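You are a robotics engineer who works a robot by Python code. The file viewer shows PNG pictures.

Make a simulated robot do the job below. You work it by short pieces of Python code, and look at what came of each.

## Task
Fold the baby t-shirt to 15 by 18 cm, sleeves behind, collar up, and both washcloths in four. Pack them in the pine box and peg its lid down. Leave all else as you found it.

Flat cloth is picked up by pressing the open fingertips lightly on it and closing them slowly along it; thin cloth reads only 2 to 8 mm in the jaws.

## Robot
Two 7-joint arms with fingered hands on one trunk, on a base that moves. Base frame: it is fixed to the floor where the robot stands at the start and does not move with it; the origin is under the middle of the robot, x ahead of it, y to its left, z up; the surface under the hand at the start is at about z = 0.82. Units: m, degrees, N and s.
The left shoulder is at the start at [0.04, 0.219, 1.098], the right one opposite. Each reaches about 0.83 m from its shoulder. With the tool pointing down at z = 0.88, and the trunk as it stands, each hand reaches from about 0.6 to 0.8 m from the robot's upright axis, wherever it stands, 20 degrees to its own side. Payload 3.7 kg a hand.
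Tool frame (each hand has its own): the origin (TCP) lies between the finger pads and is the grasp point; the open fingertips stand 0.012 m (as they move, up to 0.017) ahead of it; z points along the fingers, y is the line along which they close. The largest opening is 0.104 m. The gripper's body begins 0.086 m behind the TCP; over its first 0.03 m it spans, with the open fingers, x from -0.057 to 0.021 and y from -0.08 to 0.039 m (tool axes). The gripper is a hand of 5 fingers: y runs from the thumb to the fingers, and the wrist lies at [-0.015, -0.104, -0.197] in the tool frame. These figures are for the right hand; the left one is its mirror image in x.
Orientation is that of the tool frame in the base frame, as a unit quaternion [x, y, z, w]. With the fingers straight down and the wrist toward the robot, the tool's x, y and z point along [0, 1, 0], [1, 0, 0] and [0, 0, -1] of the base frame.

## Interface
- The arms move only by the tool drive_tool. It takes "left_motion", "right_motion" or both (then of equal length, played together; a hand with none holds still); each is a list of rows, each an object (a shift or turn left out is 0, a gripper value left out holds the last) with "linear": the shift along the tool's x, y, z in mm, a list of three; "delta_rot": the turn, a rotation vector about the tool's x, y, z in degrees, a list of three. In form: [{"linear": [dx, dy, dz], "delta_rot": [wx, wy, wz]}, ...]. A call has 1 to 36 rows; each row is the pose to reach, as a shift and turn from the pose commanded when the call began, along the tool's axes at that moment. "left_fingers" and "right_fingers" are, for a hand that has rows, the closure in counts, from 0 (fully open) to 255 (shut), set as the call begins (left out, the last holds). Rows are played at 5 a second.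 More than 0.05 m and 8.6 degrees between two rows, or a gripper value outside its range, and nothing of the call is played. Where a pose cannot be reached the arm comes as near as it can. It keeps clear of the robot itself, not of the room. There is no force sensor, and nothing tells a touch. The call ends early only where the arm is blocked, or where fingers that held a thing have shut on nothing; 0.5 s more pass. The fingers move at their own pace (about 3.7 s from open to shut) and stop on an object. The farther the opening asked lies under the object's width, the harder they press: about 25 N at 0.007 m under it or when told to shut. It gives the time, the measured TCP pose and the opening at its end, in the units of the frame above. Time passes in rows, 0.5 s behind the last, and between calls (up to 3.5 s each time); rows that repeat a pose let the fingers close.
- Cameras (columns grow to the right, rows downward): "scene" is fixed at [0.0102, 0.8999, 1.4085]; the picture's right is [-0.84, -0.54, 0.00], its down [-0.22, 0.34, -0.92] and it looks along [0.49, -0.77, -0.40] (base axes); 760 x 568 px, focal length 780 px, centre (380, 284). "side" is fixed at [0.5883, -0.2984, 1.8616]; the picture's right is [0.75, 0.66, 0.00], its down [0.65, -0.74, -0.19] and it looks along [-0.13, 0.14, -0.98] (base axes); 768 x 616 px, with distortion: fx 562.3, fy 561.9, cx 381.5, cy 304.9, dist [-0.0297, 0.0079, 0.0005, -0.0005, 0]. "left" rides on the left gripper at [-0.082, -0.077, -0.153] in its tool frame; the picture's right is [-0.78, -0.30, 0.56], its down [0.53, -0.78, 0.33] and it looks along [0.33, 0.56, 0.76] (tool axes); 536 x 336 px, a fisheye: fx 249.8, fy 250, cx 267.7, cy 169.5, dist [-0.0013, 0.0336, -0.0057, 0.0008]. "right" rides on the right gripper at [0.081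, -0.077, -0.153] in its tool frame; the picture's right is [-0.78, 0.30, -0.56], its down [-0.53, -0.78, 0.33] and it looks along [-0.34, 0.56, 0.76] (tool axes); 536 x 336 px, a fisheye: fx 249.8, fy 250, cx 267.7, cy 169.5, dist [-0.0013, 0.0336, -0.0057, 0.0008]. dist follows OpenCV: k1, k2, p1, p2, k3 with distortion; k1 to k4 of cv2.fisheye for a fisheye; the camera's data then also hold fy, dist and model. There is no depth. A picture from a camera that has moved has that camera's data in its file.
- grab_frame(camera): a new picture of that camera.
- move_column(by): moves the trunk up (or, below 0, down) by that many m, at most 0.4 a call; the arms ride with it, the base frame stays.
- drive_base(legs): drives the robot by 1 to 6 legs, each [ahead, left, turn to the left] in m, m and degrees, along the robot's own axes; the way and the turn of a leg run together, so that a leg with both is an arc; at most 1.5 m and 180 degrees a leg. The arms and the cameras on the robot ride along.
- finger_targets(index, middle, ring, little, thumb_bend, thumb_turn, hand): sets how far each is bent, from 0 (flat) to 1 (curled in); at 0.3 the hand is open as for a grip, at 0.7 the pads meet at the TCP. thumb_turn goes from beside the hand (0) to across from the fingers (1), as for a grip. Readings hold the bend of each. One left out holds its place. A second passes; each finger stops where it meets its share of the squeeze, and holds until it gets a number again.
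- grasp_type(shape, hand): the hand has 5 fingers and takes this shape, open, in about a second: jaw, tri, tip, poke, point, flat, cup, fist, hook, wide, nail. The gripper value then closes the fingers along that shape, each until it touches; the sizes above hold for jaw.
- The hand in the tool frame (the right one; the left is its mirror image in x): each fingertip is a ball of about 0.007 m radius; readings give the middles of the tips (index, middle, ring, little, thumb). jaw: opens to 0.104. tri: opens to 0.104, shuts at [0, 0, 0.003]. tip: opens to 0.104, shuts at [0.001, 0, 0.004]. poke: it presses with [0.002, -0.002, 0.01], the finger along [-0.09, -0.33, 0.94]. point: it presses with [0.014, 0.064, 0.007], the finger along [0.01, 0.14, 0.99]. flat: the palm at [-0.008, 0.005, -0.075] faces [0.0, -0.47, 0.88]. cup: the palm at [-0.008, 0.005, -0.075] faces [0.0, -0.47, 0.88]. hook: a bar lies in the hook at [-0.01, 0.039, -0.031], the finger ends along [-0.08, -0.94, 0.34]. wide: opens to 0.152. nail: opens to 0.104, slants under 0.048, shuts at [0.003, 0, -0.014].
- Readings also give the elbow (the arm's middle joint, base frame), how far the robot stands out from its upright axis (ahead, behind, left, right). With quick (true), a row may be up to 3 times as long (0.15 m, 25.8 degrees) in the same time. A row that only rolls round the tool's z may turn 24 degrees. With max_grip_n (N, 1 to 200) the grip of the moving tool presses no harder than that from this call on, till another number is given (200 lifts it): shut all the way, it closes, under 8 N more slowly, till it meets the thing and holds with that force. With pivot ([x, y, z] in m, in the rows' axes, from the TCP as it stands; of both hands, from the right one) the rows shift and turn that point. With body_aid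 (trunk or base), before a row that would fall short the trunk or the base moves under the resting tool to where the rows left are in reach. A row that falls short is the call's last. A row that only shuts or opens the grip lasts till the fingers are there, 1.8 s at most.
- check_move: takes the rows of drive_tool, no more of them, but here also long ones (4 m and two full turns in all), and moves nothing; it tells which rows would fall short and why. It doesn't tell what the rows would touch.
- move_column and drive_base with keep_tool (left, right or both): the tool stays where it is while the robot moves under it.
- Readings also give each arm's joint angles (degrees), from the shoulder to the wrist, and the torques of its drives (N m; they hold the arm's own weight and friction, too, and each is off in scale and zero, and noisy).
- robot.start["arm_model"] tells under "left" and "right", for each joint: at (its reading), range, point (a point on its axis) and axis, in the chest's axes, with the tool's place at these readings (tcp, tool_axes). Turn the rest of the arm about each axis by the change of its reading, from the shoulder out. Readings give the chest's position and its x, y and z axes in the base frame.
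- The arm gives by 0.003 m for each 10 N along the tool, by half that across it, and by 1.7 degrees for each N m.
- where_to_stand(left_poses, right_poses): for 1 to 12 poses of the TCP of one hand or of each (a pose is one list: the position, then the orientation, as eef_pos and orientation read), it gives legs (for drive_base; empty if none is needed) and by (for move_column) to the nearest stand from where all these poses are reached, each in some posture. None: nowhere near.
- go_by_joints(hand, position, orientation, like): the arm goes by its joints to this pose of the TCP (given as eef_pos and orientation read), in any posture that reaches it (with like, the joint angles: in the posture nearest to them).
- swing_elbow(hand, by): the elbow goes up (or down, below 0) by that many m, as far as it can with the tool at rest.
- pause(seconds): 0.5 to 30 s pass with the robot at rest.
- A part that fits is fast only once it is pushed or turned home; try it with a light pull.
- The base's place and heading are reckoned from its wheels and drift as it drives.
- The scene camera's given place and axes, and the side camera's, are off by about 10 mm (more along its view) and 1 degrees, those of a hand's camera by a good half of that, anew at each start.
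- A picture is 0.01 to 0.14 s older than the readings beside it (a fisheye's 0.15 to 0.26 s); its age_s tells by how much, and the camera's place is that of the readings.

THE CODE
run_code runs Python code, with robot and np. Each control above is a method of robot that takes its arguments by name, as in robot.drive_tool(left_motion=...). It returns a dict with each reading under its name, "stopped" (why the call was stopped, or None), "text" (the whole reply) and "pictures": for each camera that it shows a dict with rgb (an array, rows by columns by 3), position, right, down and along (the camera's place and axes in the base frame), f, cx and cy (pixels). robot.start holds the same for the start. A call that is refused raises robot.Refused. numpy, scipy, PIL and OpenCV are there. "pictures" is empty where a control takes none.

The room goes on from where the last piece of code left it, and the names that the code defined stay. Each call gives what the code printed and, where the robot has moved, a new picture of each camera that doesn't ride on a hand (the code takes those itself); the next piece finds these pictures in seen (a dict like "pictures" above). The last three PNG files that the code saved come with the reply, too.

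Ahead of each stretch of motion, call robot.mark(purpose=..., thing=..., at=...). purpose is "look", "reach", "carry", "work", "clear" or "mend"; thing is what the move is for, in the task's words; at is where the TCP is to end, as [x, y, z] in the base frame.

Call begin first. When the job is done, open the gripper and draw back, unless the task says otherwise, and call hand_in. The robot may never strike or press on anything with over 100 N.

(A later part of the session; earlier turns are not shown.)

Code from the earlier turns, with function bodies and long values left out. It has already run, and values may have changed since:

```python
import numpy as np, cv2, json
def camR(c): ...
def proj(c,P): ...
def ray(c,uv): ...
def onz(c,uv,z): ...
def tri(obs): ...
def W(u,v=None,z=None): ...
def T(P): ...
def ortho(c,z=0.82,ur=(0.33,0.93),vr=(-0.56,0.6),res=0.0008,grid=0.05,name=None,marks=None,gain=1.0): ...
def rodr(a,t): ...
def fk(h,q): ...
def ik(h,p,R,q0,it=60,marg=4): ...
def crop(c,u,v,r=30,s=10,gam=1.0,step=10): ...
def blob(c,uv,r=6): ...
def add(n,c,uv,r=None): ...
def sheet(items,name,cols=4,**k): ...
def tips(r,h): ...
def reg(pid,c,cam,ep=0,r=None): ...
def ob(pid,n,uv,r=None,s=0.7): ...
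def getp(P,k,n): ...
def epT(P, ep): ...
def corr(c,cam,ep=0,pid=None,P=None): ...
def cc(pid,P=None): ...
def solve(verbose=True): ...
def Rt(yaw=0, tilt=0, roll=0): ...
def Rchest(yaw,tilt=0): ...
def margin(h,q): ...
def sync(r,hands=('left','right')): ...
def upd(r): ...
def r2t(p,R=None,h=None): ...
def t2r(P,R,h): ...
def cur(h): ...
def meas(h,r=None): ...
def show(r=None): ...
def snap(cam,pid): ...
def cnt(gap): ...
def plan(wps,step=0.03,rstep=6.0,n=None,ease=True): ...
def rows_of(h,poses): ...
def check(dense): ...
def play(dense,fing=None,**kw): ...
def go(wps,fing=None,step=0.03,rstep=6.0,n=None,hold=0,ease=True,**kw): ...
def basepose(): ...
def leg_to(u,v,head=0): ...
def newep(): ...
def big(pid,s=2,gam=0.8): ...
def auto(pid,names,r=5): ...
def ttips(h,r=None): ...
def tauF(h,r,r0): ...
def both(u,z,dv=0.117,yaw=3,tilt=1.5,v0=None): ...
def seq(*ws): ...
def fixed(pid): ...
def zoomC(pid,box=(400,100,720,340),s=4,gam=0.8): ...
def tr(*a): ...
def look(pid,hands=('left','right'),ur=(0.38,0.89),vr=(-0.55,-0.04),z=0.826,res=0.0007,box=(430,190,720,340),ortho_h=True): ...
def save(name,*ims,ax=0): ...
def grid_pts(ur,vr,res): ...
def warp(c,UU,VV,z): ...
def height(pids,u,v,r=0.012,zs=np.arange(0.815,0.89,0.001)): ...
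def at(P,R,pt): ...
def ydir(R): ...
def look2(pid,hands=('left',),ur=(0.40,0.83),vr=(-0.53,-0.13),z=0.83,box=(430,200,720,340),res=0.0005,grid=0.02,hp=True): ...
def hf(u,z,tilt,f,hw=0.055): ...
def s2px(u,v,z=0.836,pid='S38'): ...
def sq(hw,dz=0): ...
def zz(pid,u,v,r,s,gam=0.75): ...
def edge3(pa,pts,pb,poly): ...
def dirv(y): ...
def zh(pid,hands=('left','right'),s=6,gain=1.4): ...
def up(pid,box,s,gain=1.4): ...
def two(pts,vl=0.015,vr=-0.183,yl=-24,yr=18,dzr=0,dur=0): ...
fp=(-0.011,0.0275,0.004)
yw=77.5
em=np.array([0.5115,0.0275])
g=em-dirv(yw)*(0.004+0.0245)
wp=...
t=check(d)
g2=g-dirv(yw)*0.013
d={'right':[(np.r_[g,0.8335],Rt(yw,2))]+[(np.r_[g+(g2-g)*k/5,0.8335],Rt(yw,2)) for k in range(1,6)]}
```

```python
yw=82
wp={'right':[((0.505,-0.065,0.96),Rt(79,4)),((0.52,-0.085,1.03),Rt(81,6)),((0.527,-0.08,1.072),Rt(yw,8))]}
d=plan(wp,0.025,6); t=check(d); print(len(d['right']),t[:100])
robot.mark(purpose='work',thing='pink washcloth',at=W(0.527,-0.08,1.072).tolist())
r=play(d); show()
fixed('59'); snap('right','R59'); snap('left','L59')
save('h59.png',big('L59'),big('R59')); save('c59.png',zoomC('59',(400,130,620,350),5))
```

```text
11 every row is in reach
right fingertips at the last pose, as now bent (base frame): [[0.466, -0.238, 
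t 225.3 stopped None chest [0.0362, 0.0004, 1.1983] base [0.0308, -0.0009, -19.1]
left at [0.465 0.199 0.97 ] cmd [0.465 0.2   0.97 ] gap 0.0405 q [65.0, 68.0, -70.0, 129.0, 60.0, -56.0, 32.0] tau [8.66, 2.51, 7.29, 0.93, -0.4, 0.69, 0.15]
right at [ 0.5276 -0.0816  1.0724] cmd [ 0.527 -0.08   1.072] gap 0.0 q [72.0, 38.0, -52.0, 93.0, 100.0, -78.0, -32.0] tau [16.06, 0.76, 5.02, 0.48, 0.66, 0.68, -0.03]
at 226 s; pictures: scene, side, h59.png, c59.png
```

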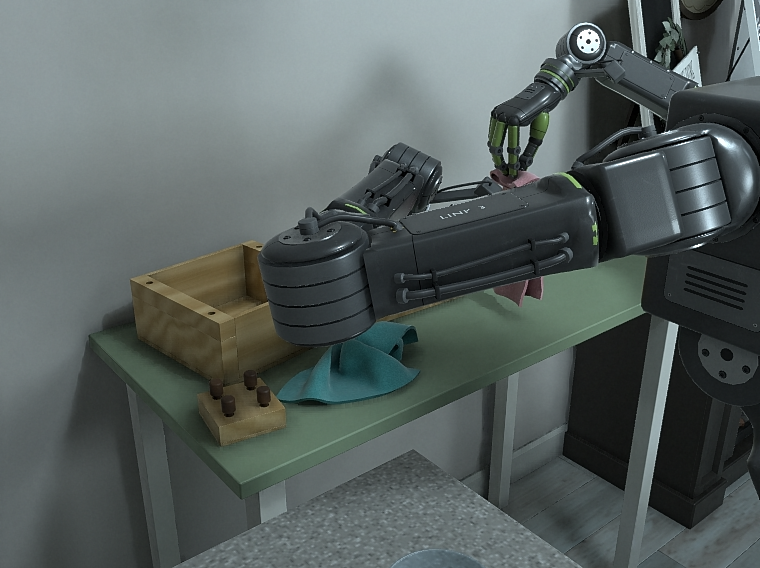

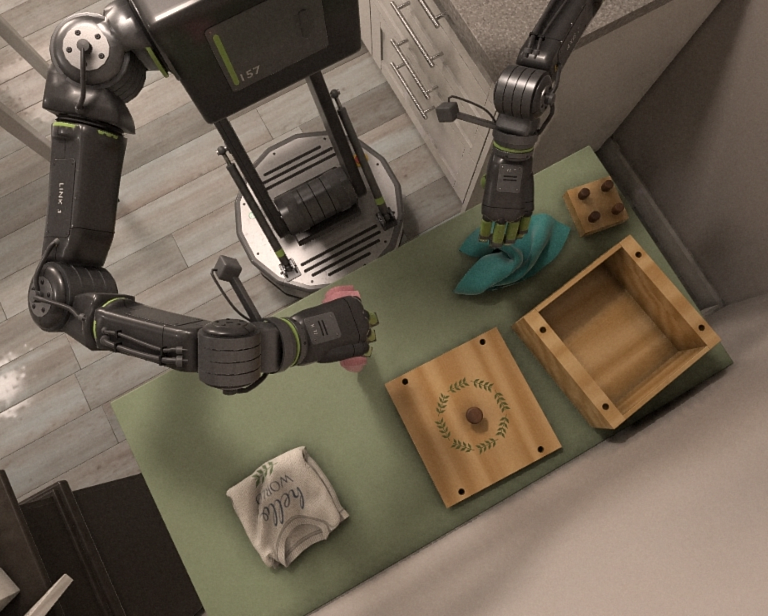

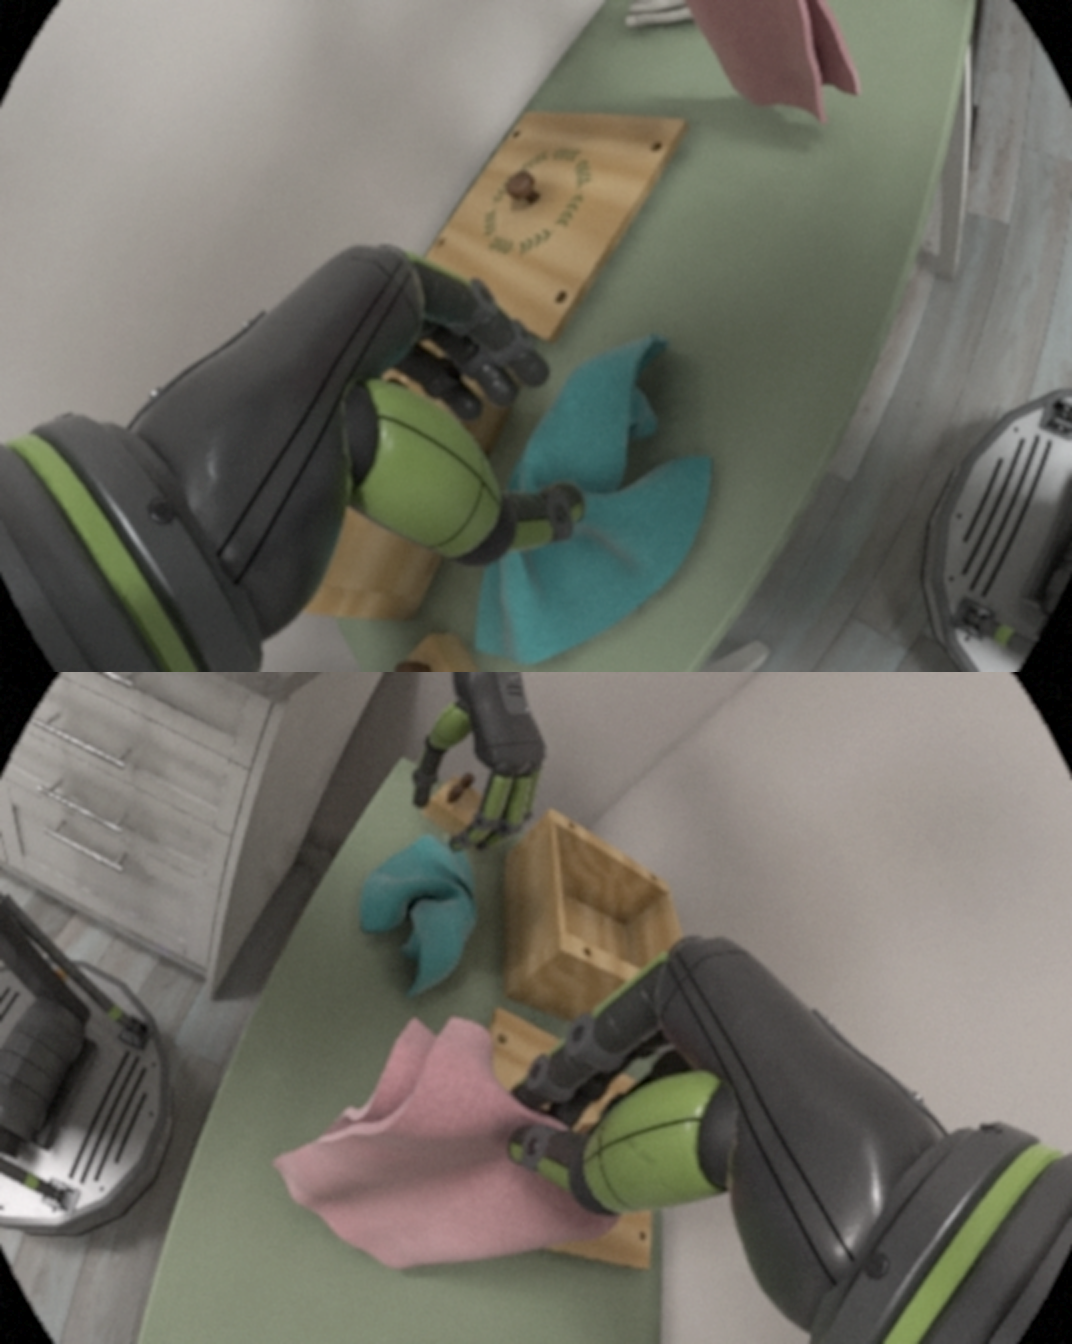

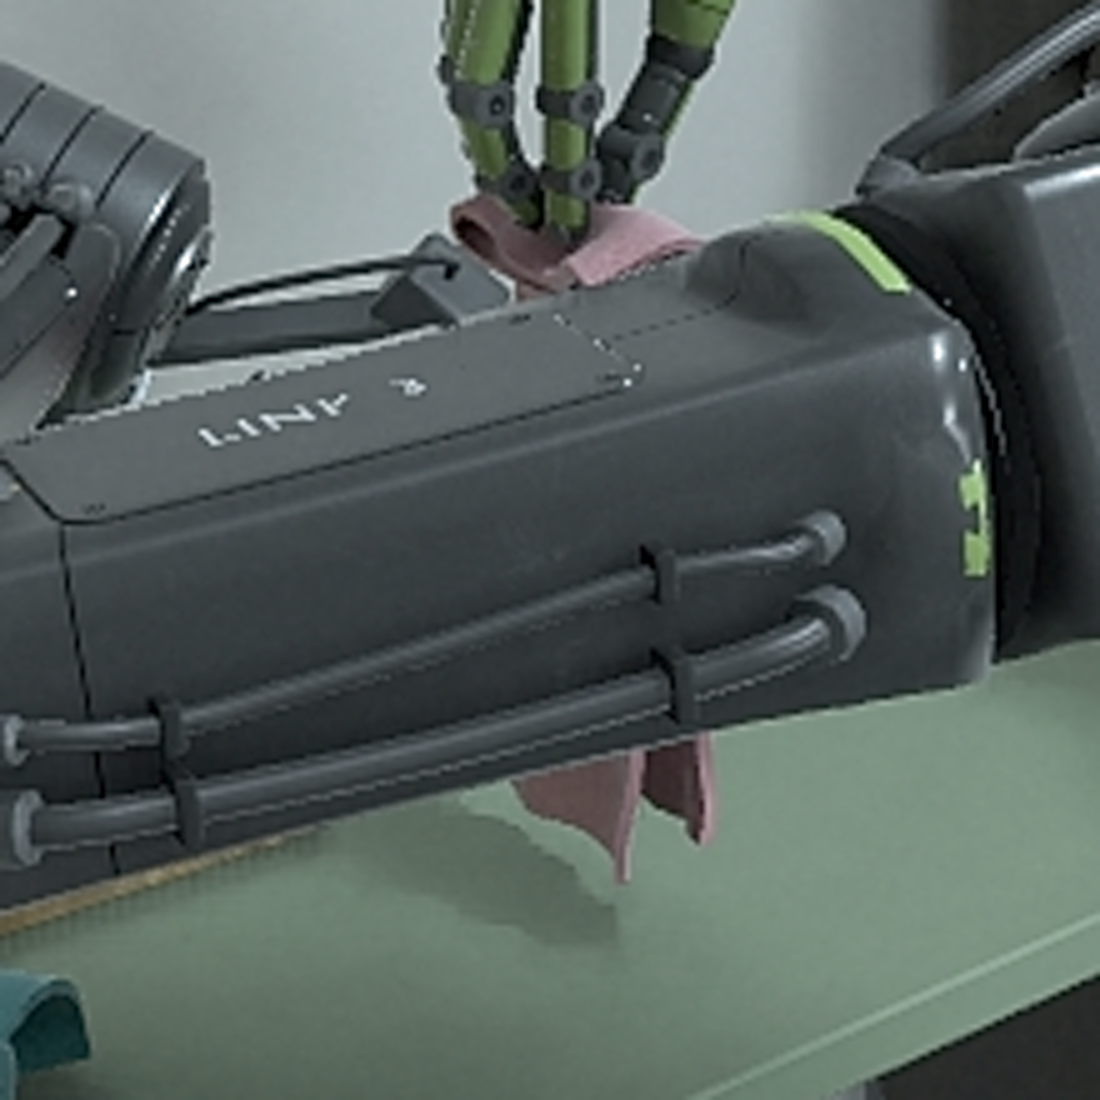

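```python
tr(('L59',(411,61)),('C59',(524.6,306.6)))
tr(('L59',(428.5,47)),('C59',(541,298.5)),('R59',(137.5,245)))
tr(('L59',(377,52)),('R59',(200,298)))
save('z59.png',up('L59',(330,0,450,80),7),up('R59',(125,160,325,310),4),ax=1)
```

```text
[ 0.4815 -0.0789  0.8455] [[0.6, -0.7], [-0.8, 0.3]]
[ 0.4541 -0.0847  0.8699] [[-0.7, 0.1], [-1.1, -0.5], [-2.0, 0.3]]
[ 0.577  -0.1247  0.8098] [[-3.1, -0.4], [-3.4, 0.3]]
at 226 s; pictures: z59.png
```

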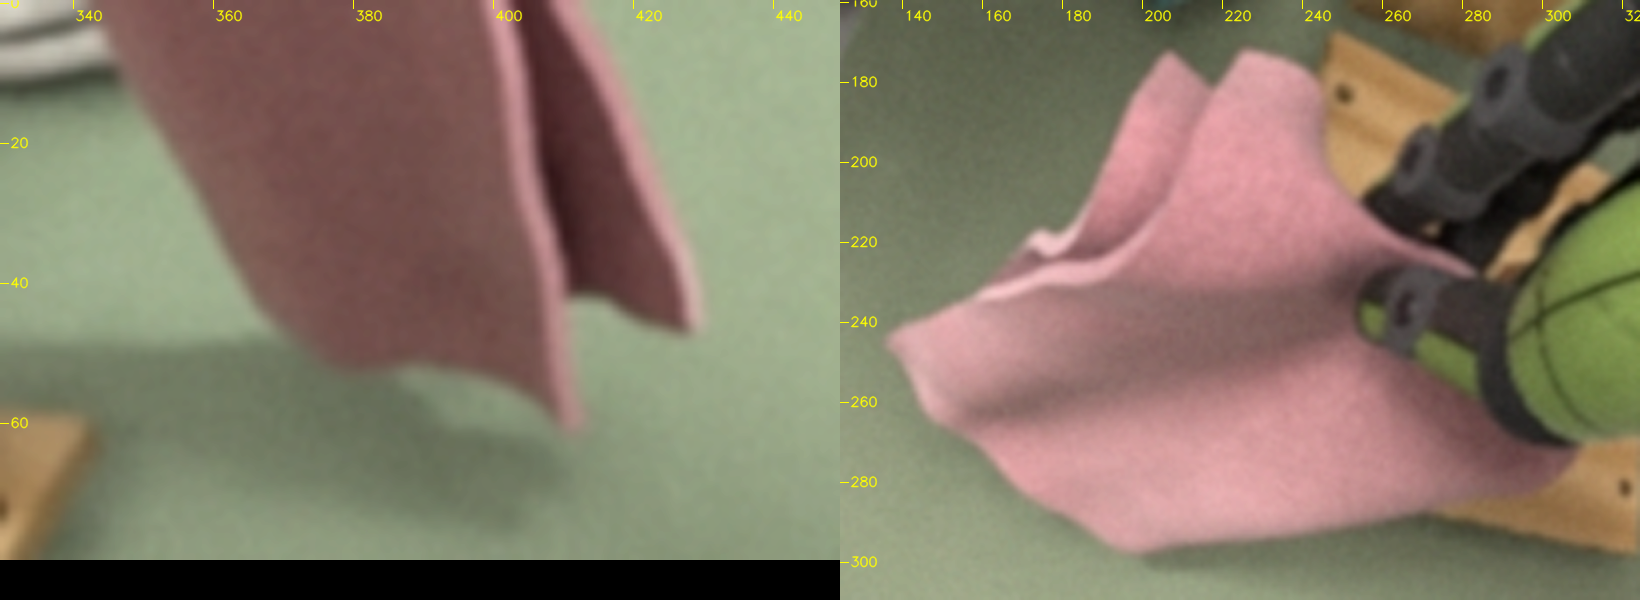

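```python
p0=np.array([0.535,-0.075]); dn=-dirv(yw)
wp={'right':[((*(p0+dn*s),z),Rt(yw,t)) for s,z,t in [(0.012,1.05,6),(0.035,1.025,4),(0.085,0.985,1),(0.145,0.943,-2),(0.195,0.912,-4)]]}
d=plan(wp,0.017,5); t=check(d); print(len(d['right']),t[:100])
robot.mark(purpose='work',thing='pink washcloth',at=W(*d['right'][-1][0]).tolist())
r=play(d); show()
look2('60',('left','right'),ur=(0.38,0.64),vr=(-0.31,0.0),z=0.826,box=(450,210,650,350),res=0.0005,hp=True)
```

```text
18 every row is in reach
right fingertips at the last pose, as now bent (base frame): [[0.387, -0.409, 
t 233.7 stopped None chest [0.0357, -0.0004, 1.1975] base [0.0308, -0.0009, -19.1]
left at [0.465  0.198  0.9704] cmd [0.465 0.2   0.97 ] gap 0.0405 q [66.0, 68.0, -70.0, 129.0, 60.0, -56.0, 32.0] tau [8.63, 1.96, 7.28, 0.79, -0.41, 0.66, 0.15]
right at [ 0.5083 -0.2698  0.9117] cmd [ 0.5079 -0.2681  0.912 ] gap 0.0 q [56.0, 57.0, -56.0, 88.0, 100.0, -76.0, -60.0] tau [13.05, 4.07, 4.97, 0.45, 0.77, 0.22, -0.05]
at 234 s; pictures: scene, side, a60.png, c60.png, h60.png
```

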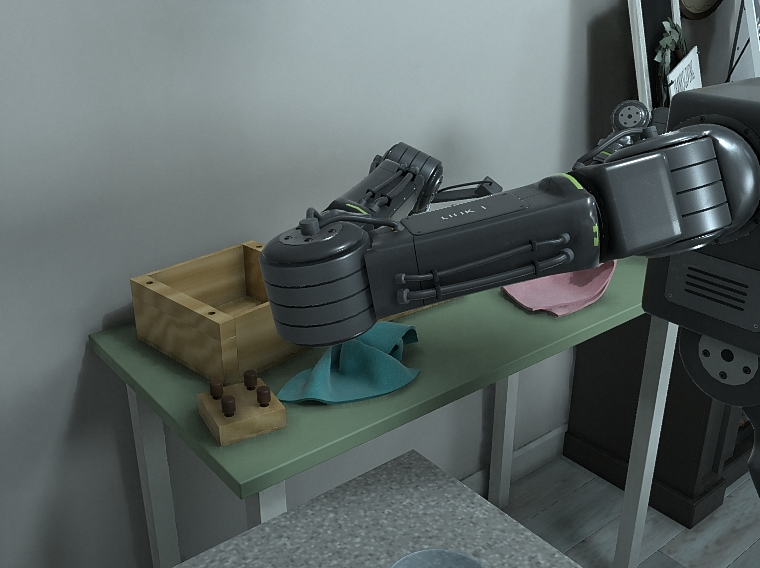

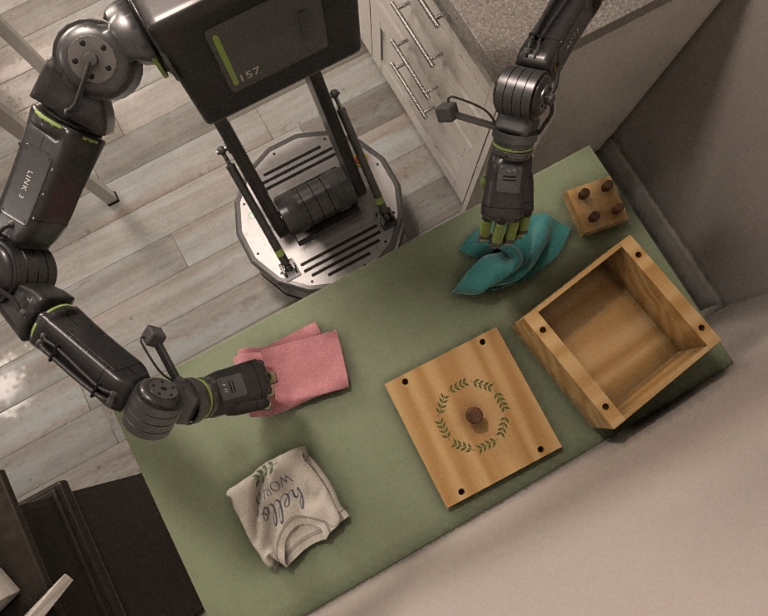

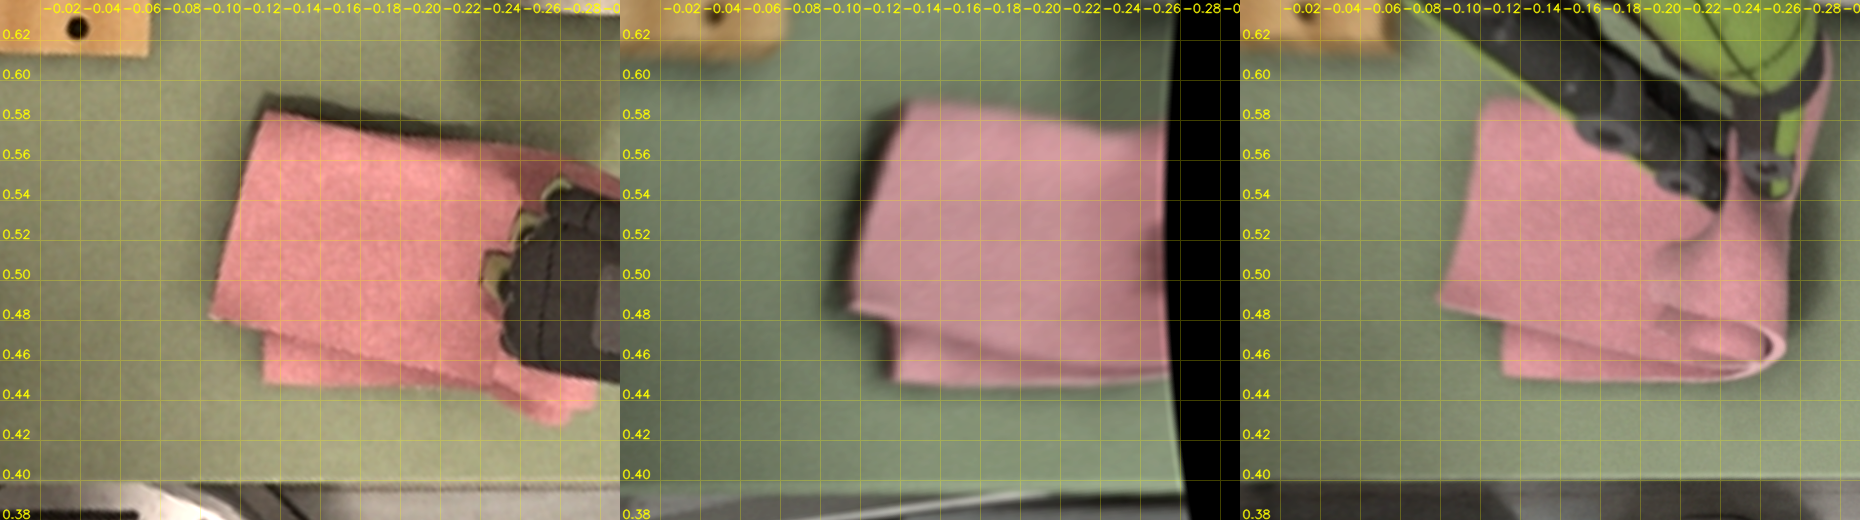

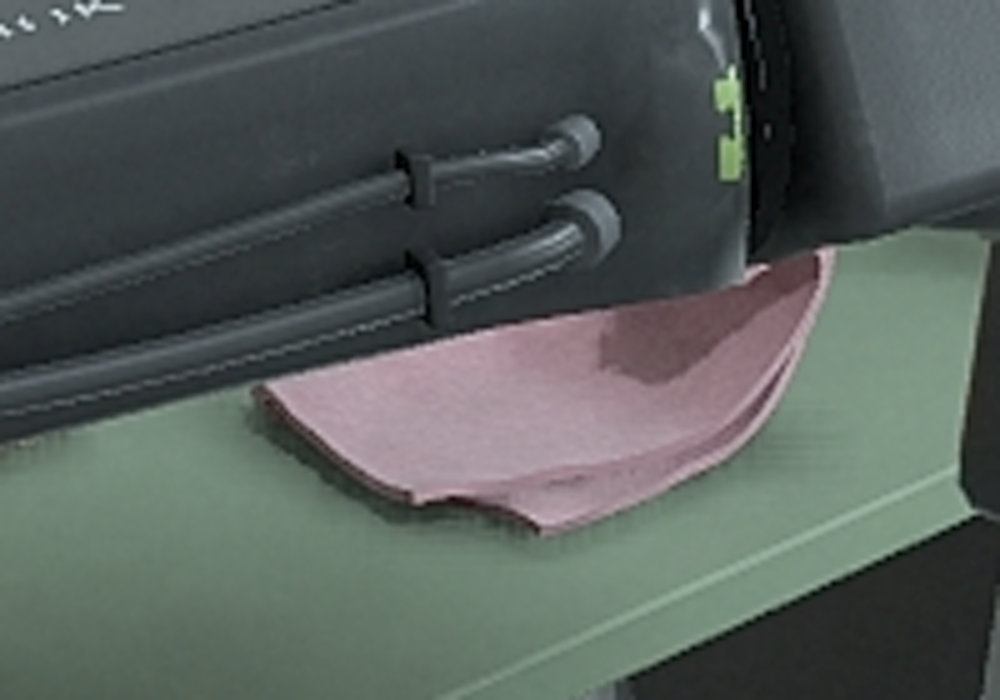

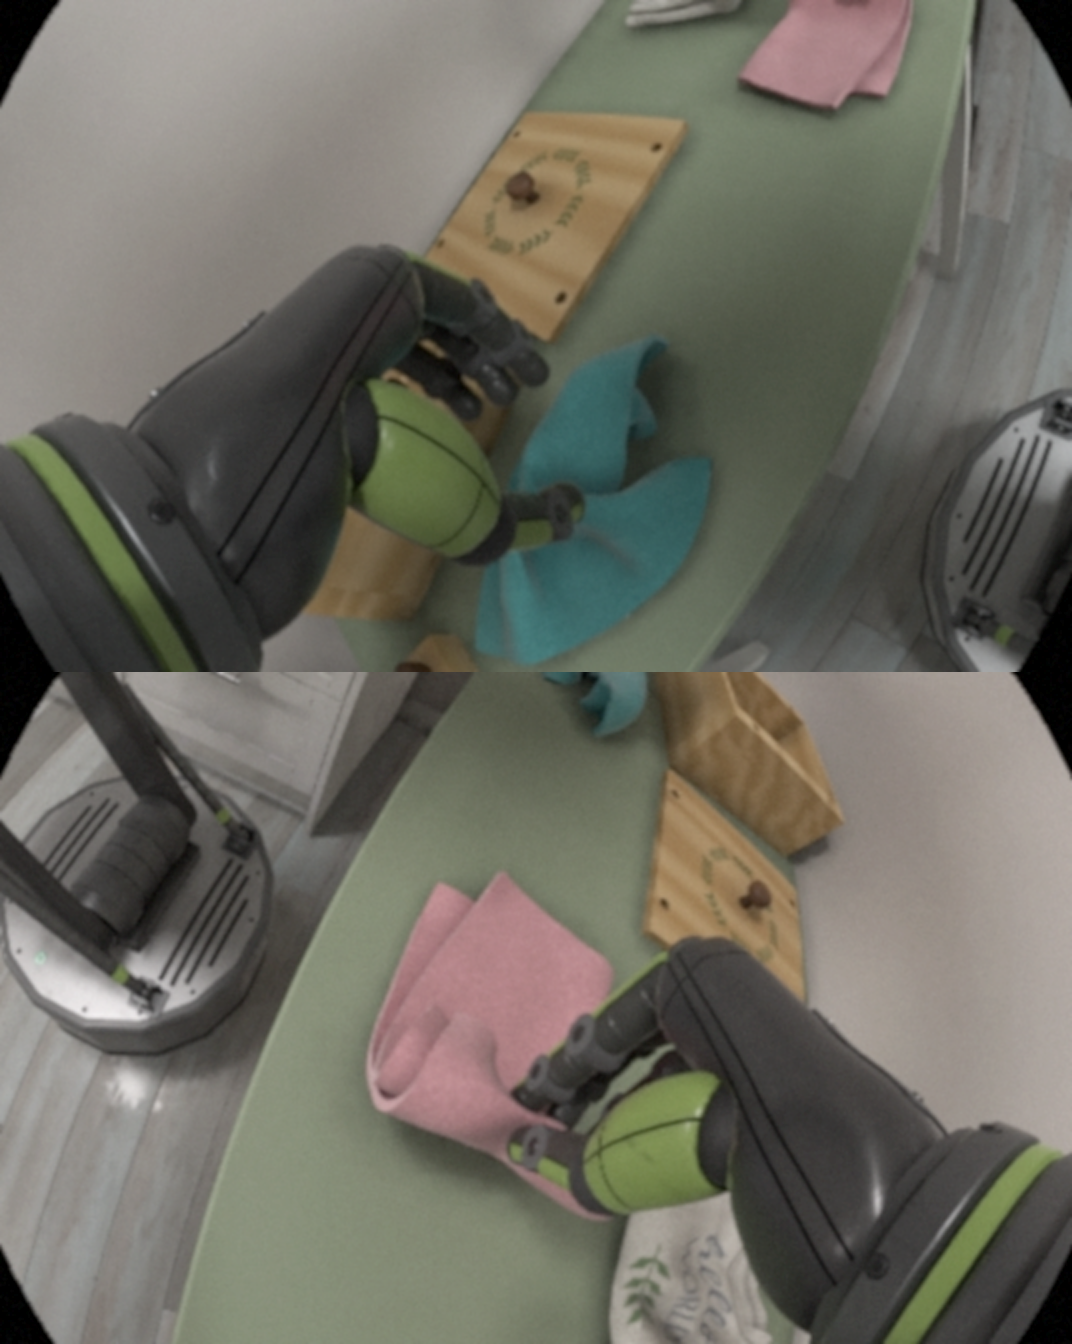

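```python
K=tr(('S60',proj(cc('S60'),W(0.482,-0.105,0.826))),('R60',(251,100.5)),('C60',(532.5,309)))
yl=-58; thl=(0,-0.0225,0.0035); th=K[:2]+dirv(yl)*0.014; print(th)
wp={'left':[((0.47,0.04,0.94),Rt(-45,6)),at((th[0]-0.004,th[1]+0.012,0.872),Rt(yl,8),thl)]}
d=plan(wp,0.035,7); t=check(d); print(len(d['left']),t[:100])
robot.mark(purpose='mend',thing='pink washcloth',at=W(0.50,-0.136,0.836).tolist())
r=play(d,fing={'left':cnt(0.03)}); show(); print(ttips('left')); rfree=r
look2('61',('left',),ur=(0.42,0.62),vr=(-0.27,-0.05),z=0.826,box=None,res=0.0004,hp=True)
```

```text
[ 0.4853 -0.1057  0.833 ] [[0.2, 1.2], [-1.7, -1.3], [-0.3, -0.4]]
[ 0.4927 -0.1176]
13 every row is in reach
left fingertips at the last pose, as now bent (base frame): [[0.428, -0.308, 0
t 237.3 stopped None chest [0.0354, -0.0024, 1.1977] base [0.0308, -0.0009, -19.1]
left at [ 0.4999 -0.1254  0.8782] cmd [ 0.5003 -0.1241  0.8786] gap 0.0299 q [64.0, 12.0, -84.0, 91.0, 46.0, -50.0, 26.0] tau [13.08, -2.73, 7.61, 2.93, -0.31, 0.82, 0.12]
right at [ 0.5086 -0.2701  0.9114] cmd [ 0.5079 -0.2681  0.912 ] gap 0.0 q [56.0, 57.0, -56.0, 88.0, 100.0, -76.0, -60.0] tau [12.8, 4.34, 5.1, 1.09, 0.83, 0.21, -0.03]
[[ 0.5065 -0.1477  0.8771]
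 [ 0.5214 -0.1398  0.8765]
 [ 0.536  -0.1294  0.8814]
 [ 0.5477 -0.1231  0.8932]
 [ 0.4886 -0.1068  0.8722]]
at 237 s; pictures: scene, side, a61.png, h61.png
```

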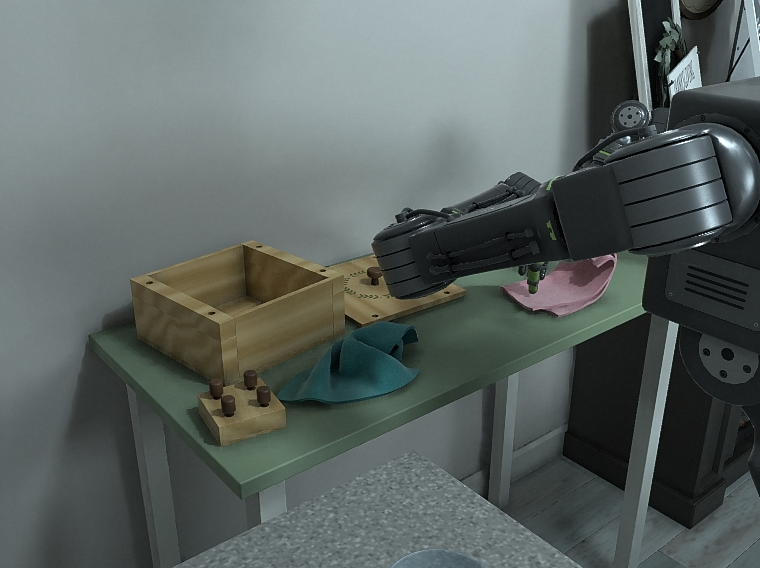

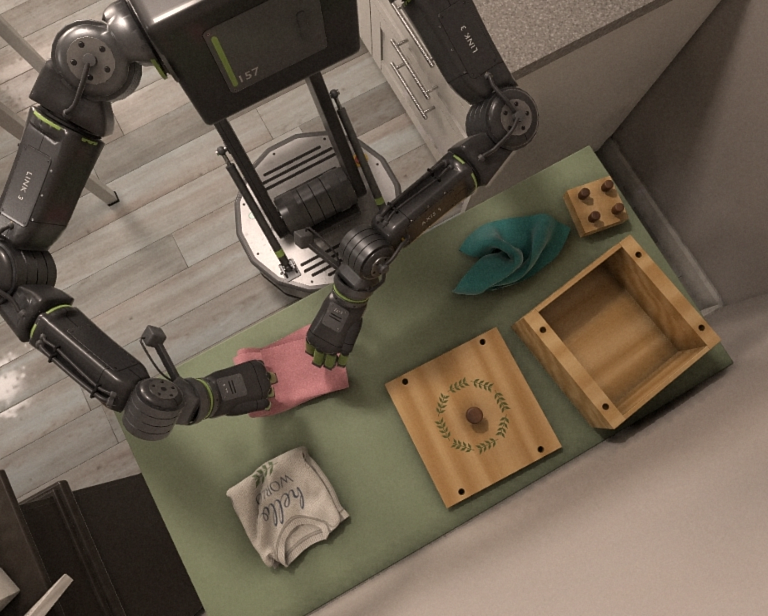

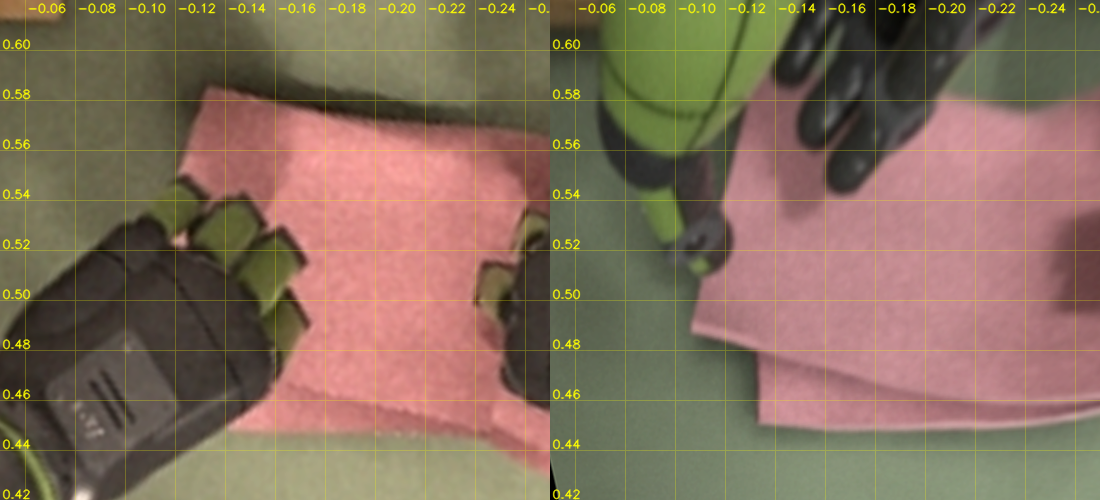

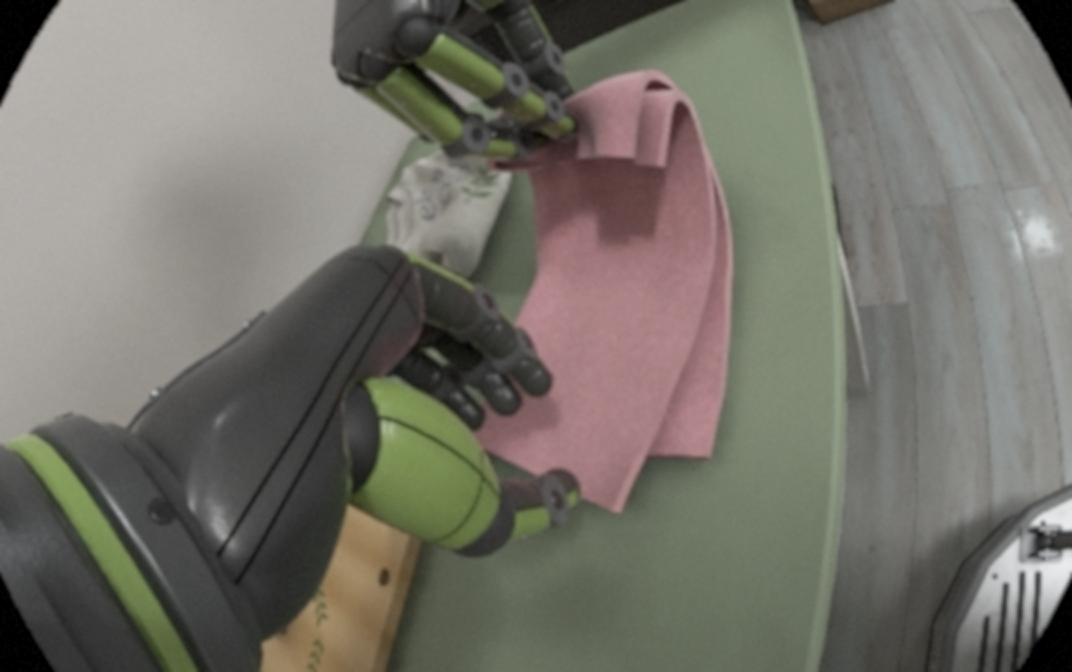

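```python
Rl=Rt(-55,17)
wp={'left':[at((0.4945,-0.115,0.845),Rt(-56,14),thl),at((0.4945,-0.116,0.829),Rl,thl)]}
d=plan(wp,0.014,6)
d['left']+=[at((0.4945-0.032*k,-0.116-0.011*k,0.829),Rl,thl) for k in (0.15,0.4,0.65,0.88,1.0)]
r=play(d); show(); print(ttips('left'),tauF('left',r,rfree))
look2('62',('left','right'),ur=(0.40,0.62),vr=(-0.29,-0.05),z=0.826,box=(470,230,640,340),res=0.0004,hp=False)
```

```text
t 240.0 stopped None chest [0.035, -0.002, 1.1977] base [0.0308, -0.0009, -19.1]
left at [ 0.4753 -0.1443  0.8419] cmd [ 0.4743 -0.1438  0.8389] gap 0.0308 q [51.0, 12.0, -81.0, 95.0, 24.0, -44.0, 35.0] tau [9.64, -4.25, 4.62, 2.86, 0.01, 0.46, 0.15]
right at [ 0.5085 -0.27    0.9114] cmd [ 0.5079 -0.2681  0.912 ] gap 0.0 q [56.0, 57.0, -56.0, 88.0, 100.0, -76.0, -60.0] tau [12.96, 4.07, 5.31, 0.88, 0.85, 0.25, -0.06]
[[ 0.4828 -0.1661  0.8444]
 [ 0.4974 -0.1576  0.8439]
 [ 0.5111 -0.1459  0.8486]
 [ 0.5213 -0.1375  0.8605]
 [ 0.4639 -0.1279  0.8331]] [2.1617 4.3788 6.5554]
at 240 s; pictures: scene, side, a62.png, c62.png
```

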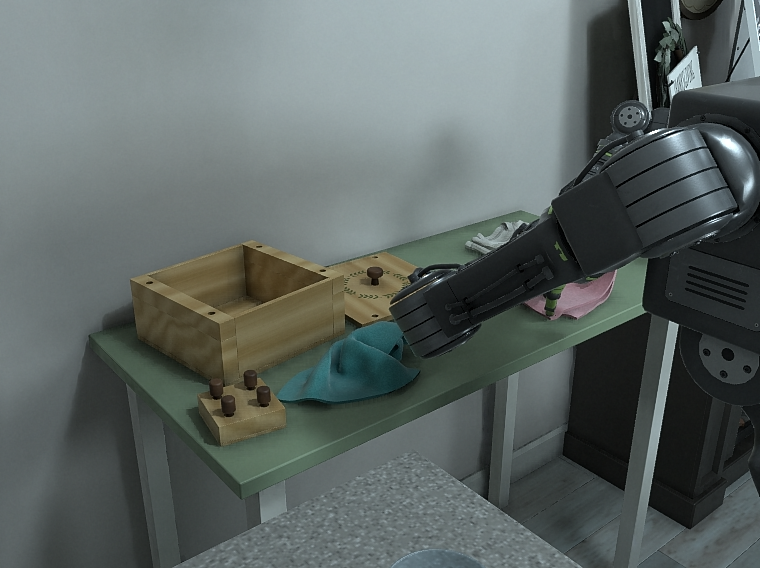

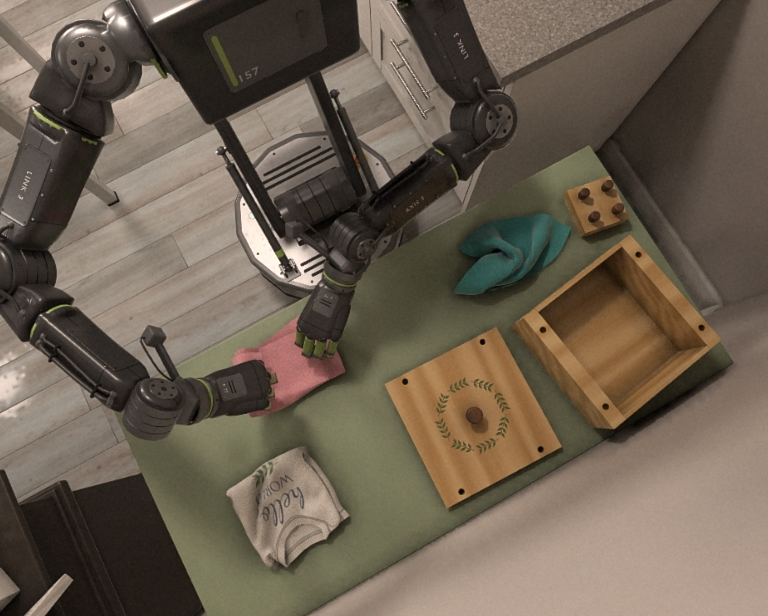

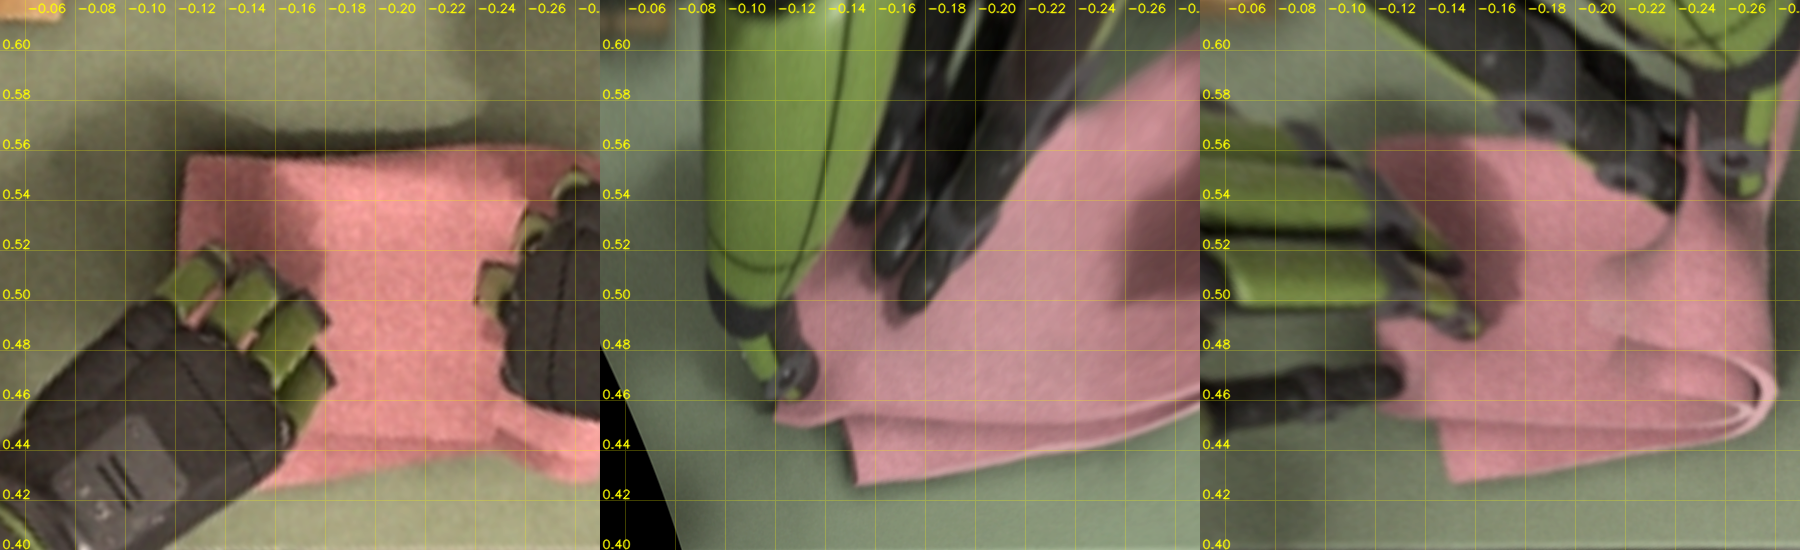

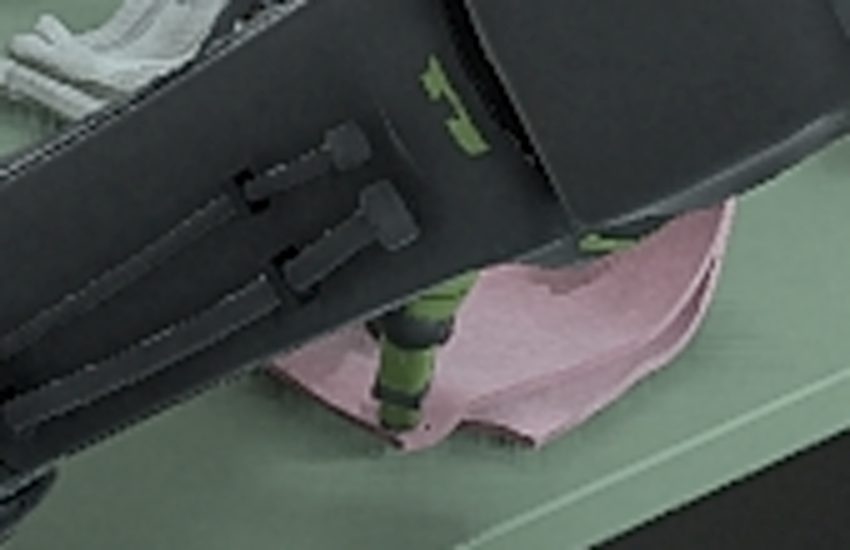

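```python
print(T(np.array(r['left_elbow'])))
yl=-17; t0=np.array([0.4625,-0.127,0.8295])
d={'left':[at(t0,Rt(y,t),thl) for y,t in [(-50,16),(-43,15),(-36,13),(-29,11),(-23,8),(-18,5),(yl,3)]]}
t=check(d); print(t[:100])
r=play(d); show(); print(ttips('left'),tauF('left',r,rfree),T(np.array(r['left_elbow'])))
look2('63',('left','right'),ur=(0.40,0.62),vr=(-0.29,-0.05),z=0.826,box=(470,230,640,340),res=0.0004,hp=False)
```

```text
[0.3147 0.282  1.0038]
every row is in reach
left fingertips at the last pose, as now bent (base frame): [[0.424, -0.301, 0
t 241.9 stopped None chest [0.0347, -0.0024, 1.1979] base [0.0308, -0.0009, -19.1]
left at [ 0.4838 -0.1361  0.8373] cmd [ 0.4838 -0.1335  0.8342] gap 0.0322 q [47.0, -3.0, -75.0, 88.0, 9.0, -82.0, 62.0] tau [8.75, -4.23, 4.08, 2.84, 0.13, -0.29, 0.04]
right at [ 0.5084 -0.2698  0.9114] cmd [ 0.5079 -0.2681  0.912 ] gap 0.0 q [56.0, 57.0, -56.0, 88.0, 100.0, -76.0, -59.0] tau [13.08, 4.82, 5.4, 0.99, 0.84, 0.23, -0.06]
[[ 0.5032 -0.1485  0.8347]
 [ 0.5079 -0.1315  0.8355]
 [ 0.5139 -0.1155  0.8387]
 [ 0.5194 -0.1033  0.8505]
 [ 0.4601 -0.1289  0.8331]] [6.5348 0.9267 5.0812] [0.3036 0.2003 0.986 ]
at 242 s; pictures: scene, side, a63.png, c63.png
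```

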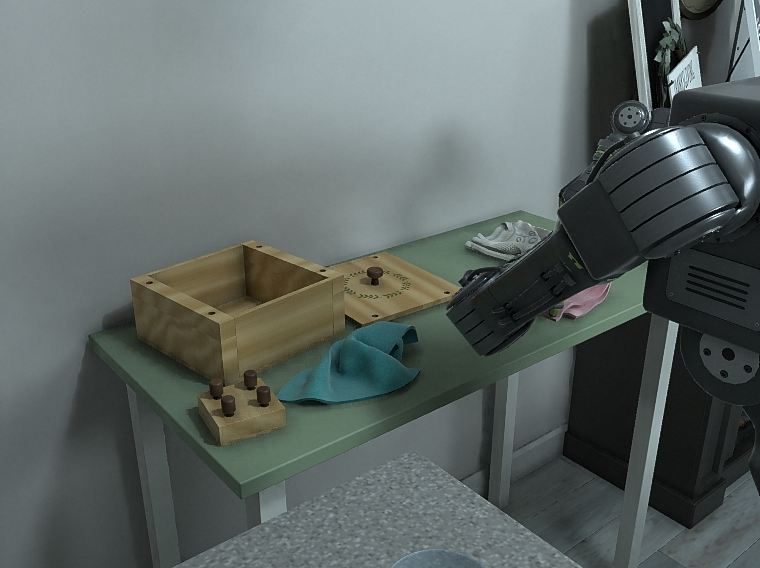

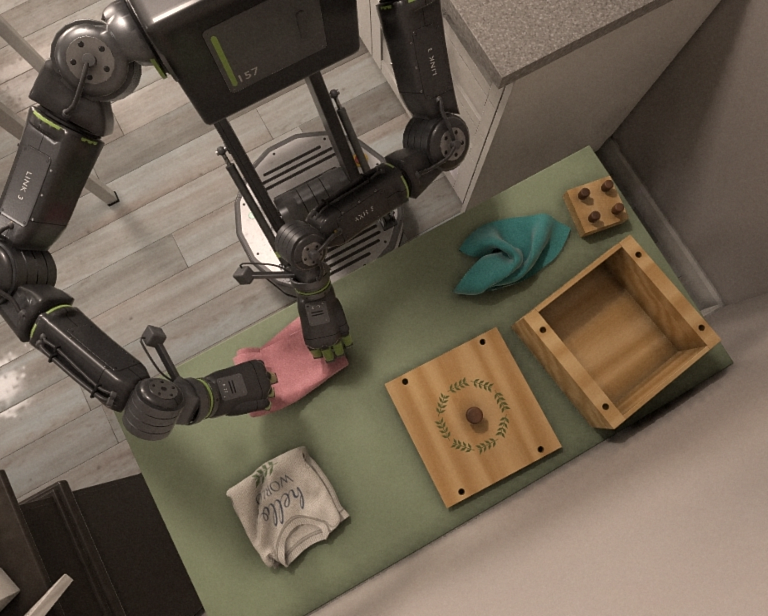

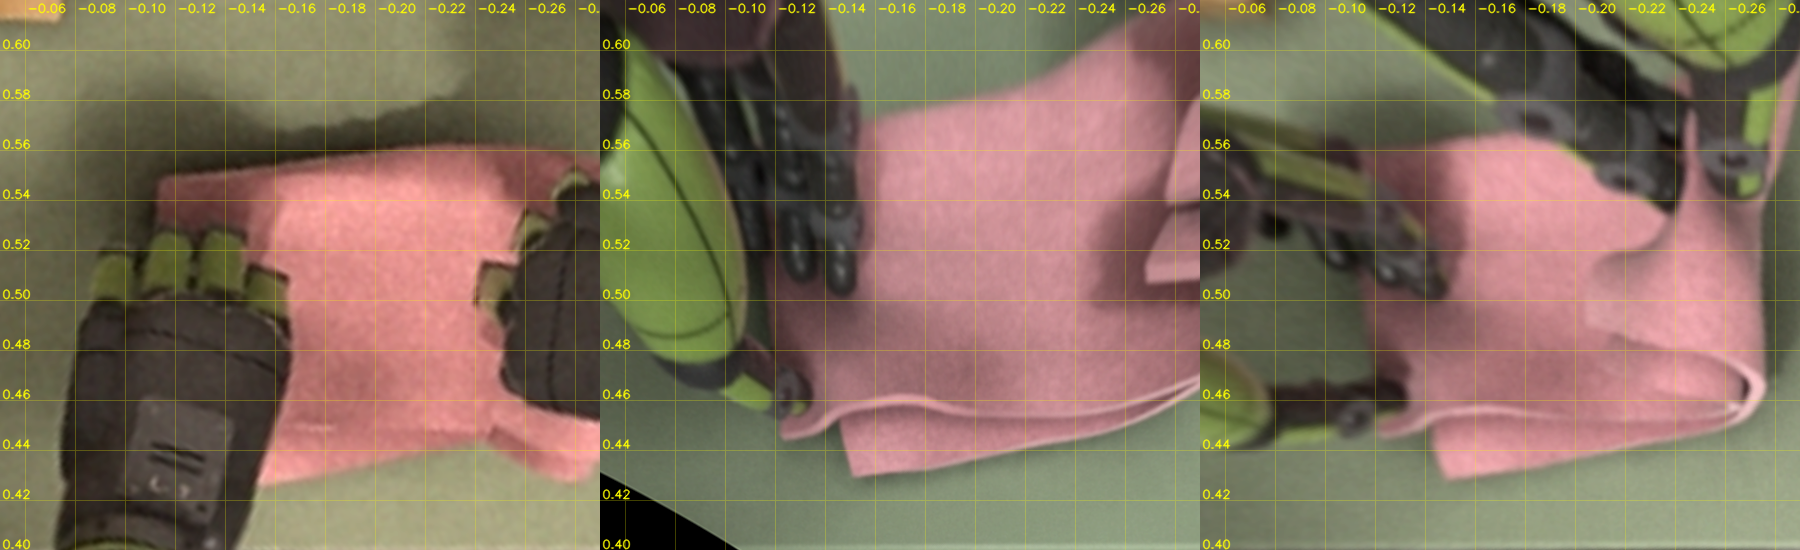

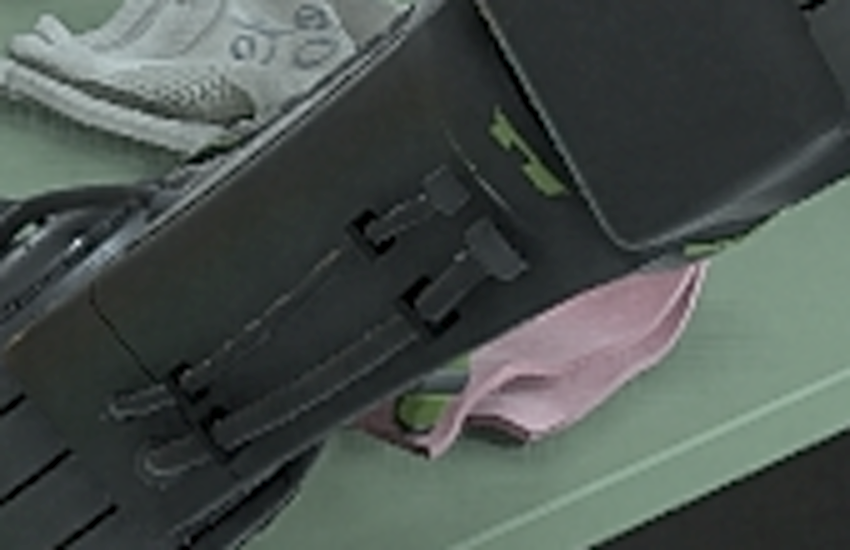

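```python
p=cur('left')[0]; q=p[:2]+dirv(yl)*0.012
d={'left':[(np.r_[p[:2]+(q-p[:2])*k/4,0.8338],Rt(yl,2)) for k in range(1,5)]}; d['left']+=[d['left'][-1]]*3
r=play(d,fing={'left':255})
r=go({'left':[((q[0]+0.003,q[1]-0.002,0.862),Rt(yl,0))]},n=3); show()
look2('64',('left','right'),ur=(0.40,0.62),vr=(-0.29,-0.05),z=0.826,box=(470,230,640,340),res=0.0004,hp=True)
```

```text
t 244.9 stopped None chest [0.0353, -0.0028, 1.1991] base [0.0307, -0.0009, -19.1]
left at [ 0.4978 -0.1402  0.8616] cmd [ 0.4983 -0.139   0.862 ] gap 0.0 q [61.0, -3.0, -83.0, 84.0, 26.0, -80.0, 68.0] tau [12.31, -5.71, 6.72, 2.85, -0.76, 0.24, 0.1]
right at [ 0.5086 -0.2702  0.9113] cmd [ 0.5079 -0.2681  0.912 ] gap 0.0 q [56.0, 57.0, -56.0, 88.0, 100.0, -76.0, -60.0] tau [12.77, 3.92, 5.09, 0.79, 0.84, 0.23, -0.08]
at 245 s; pictures: scene, side, a64.png, c64.png, h64.png
```

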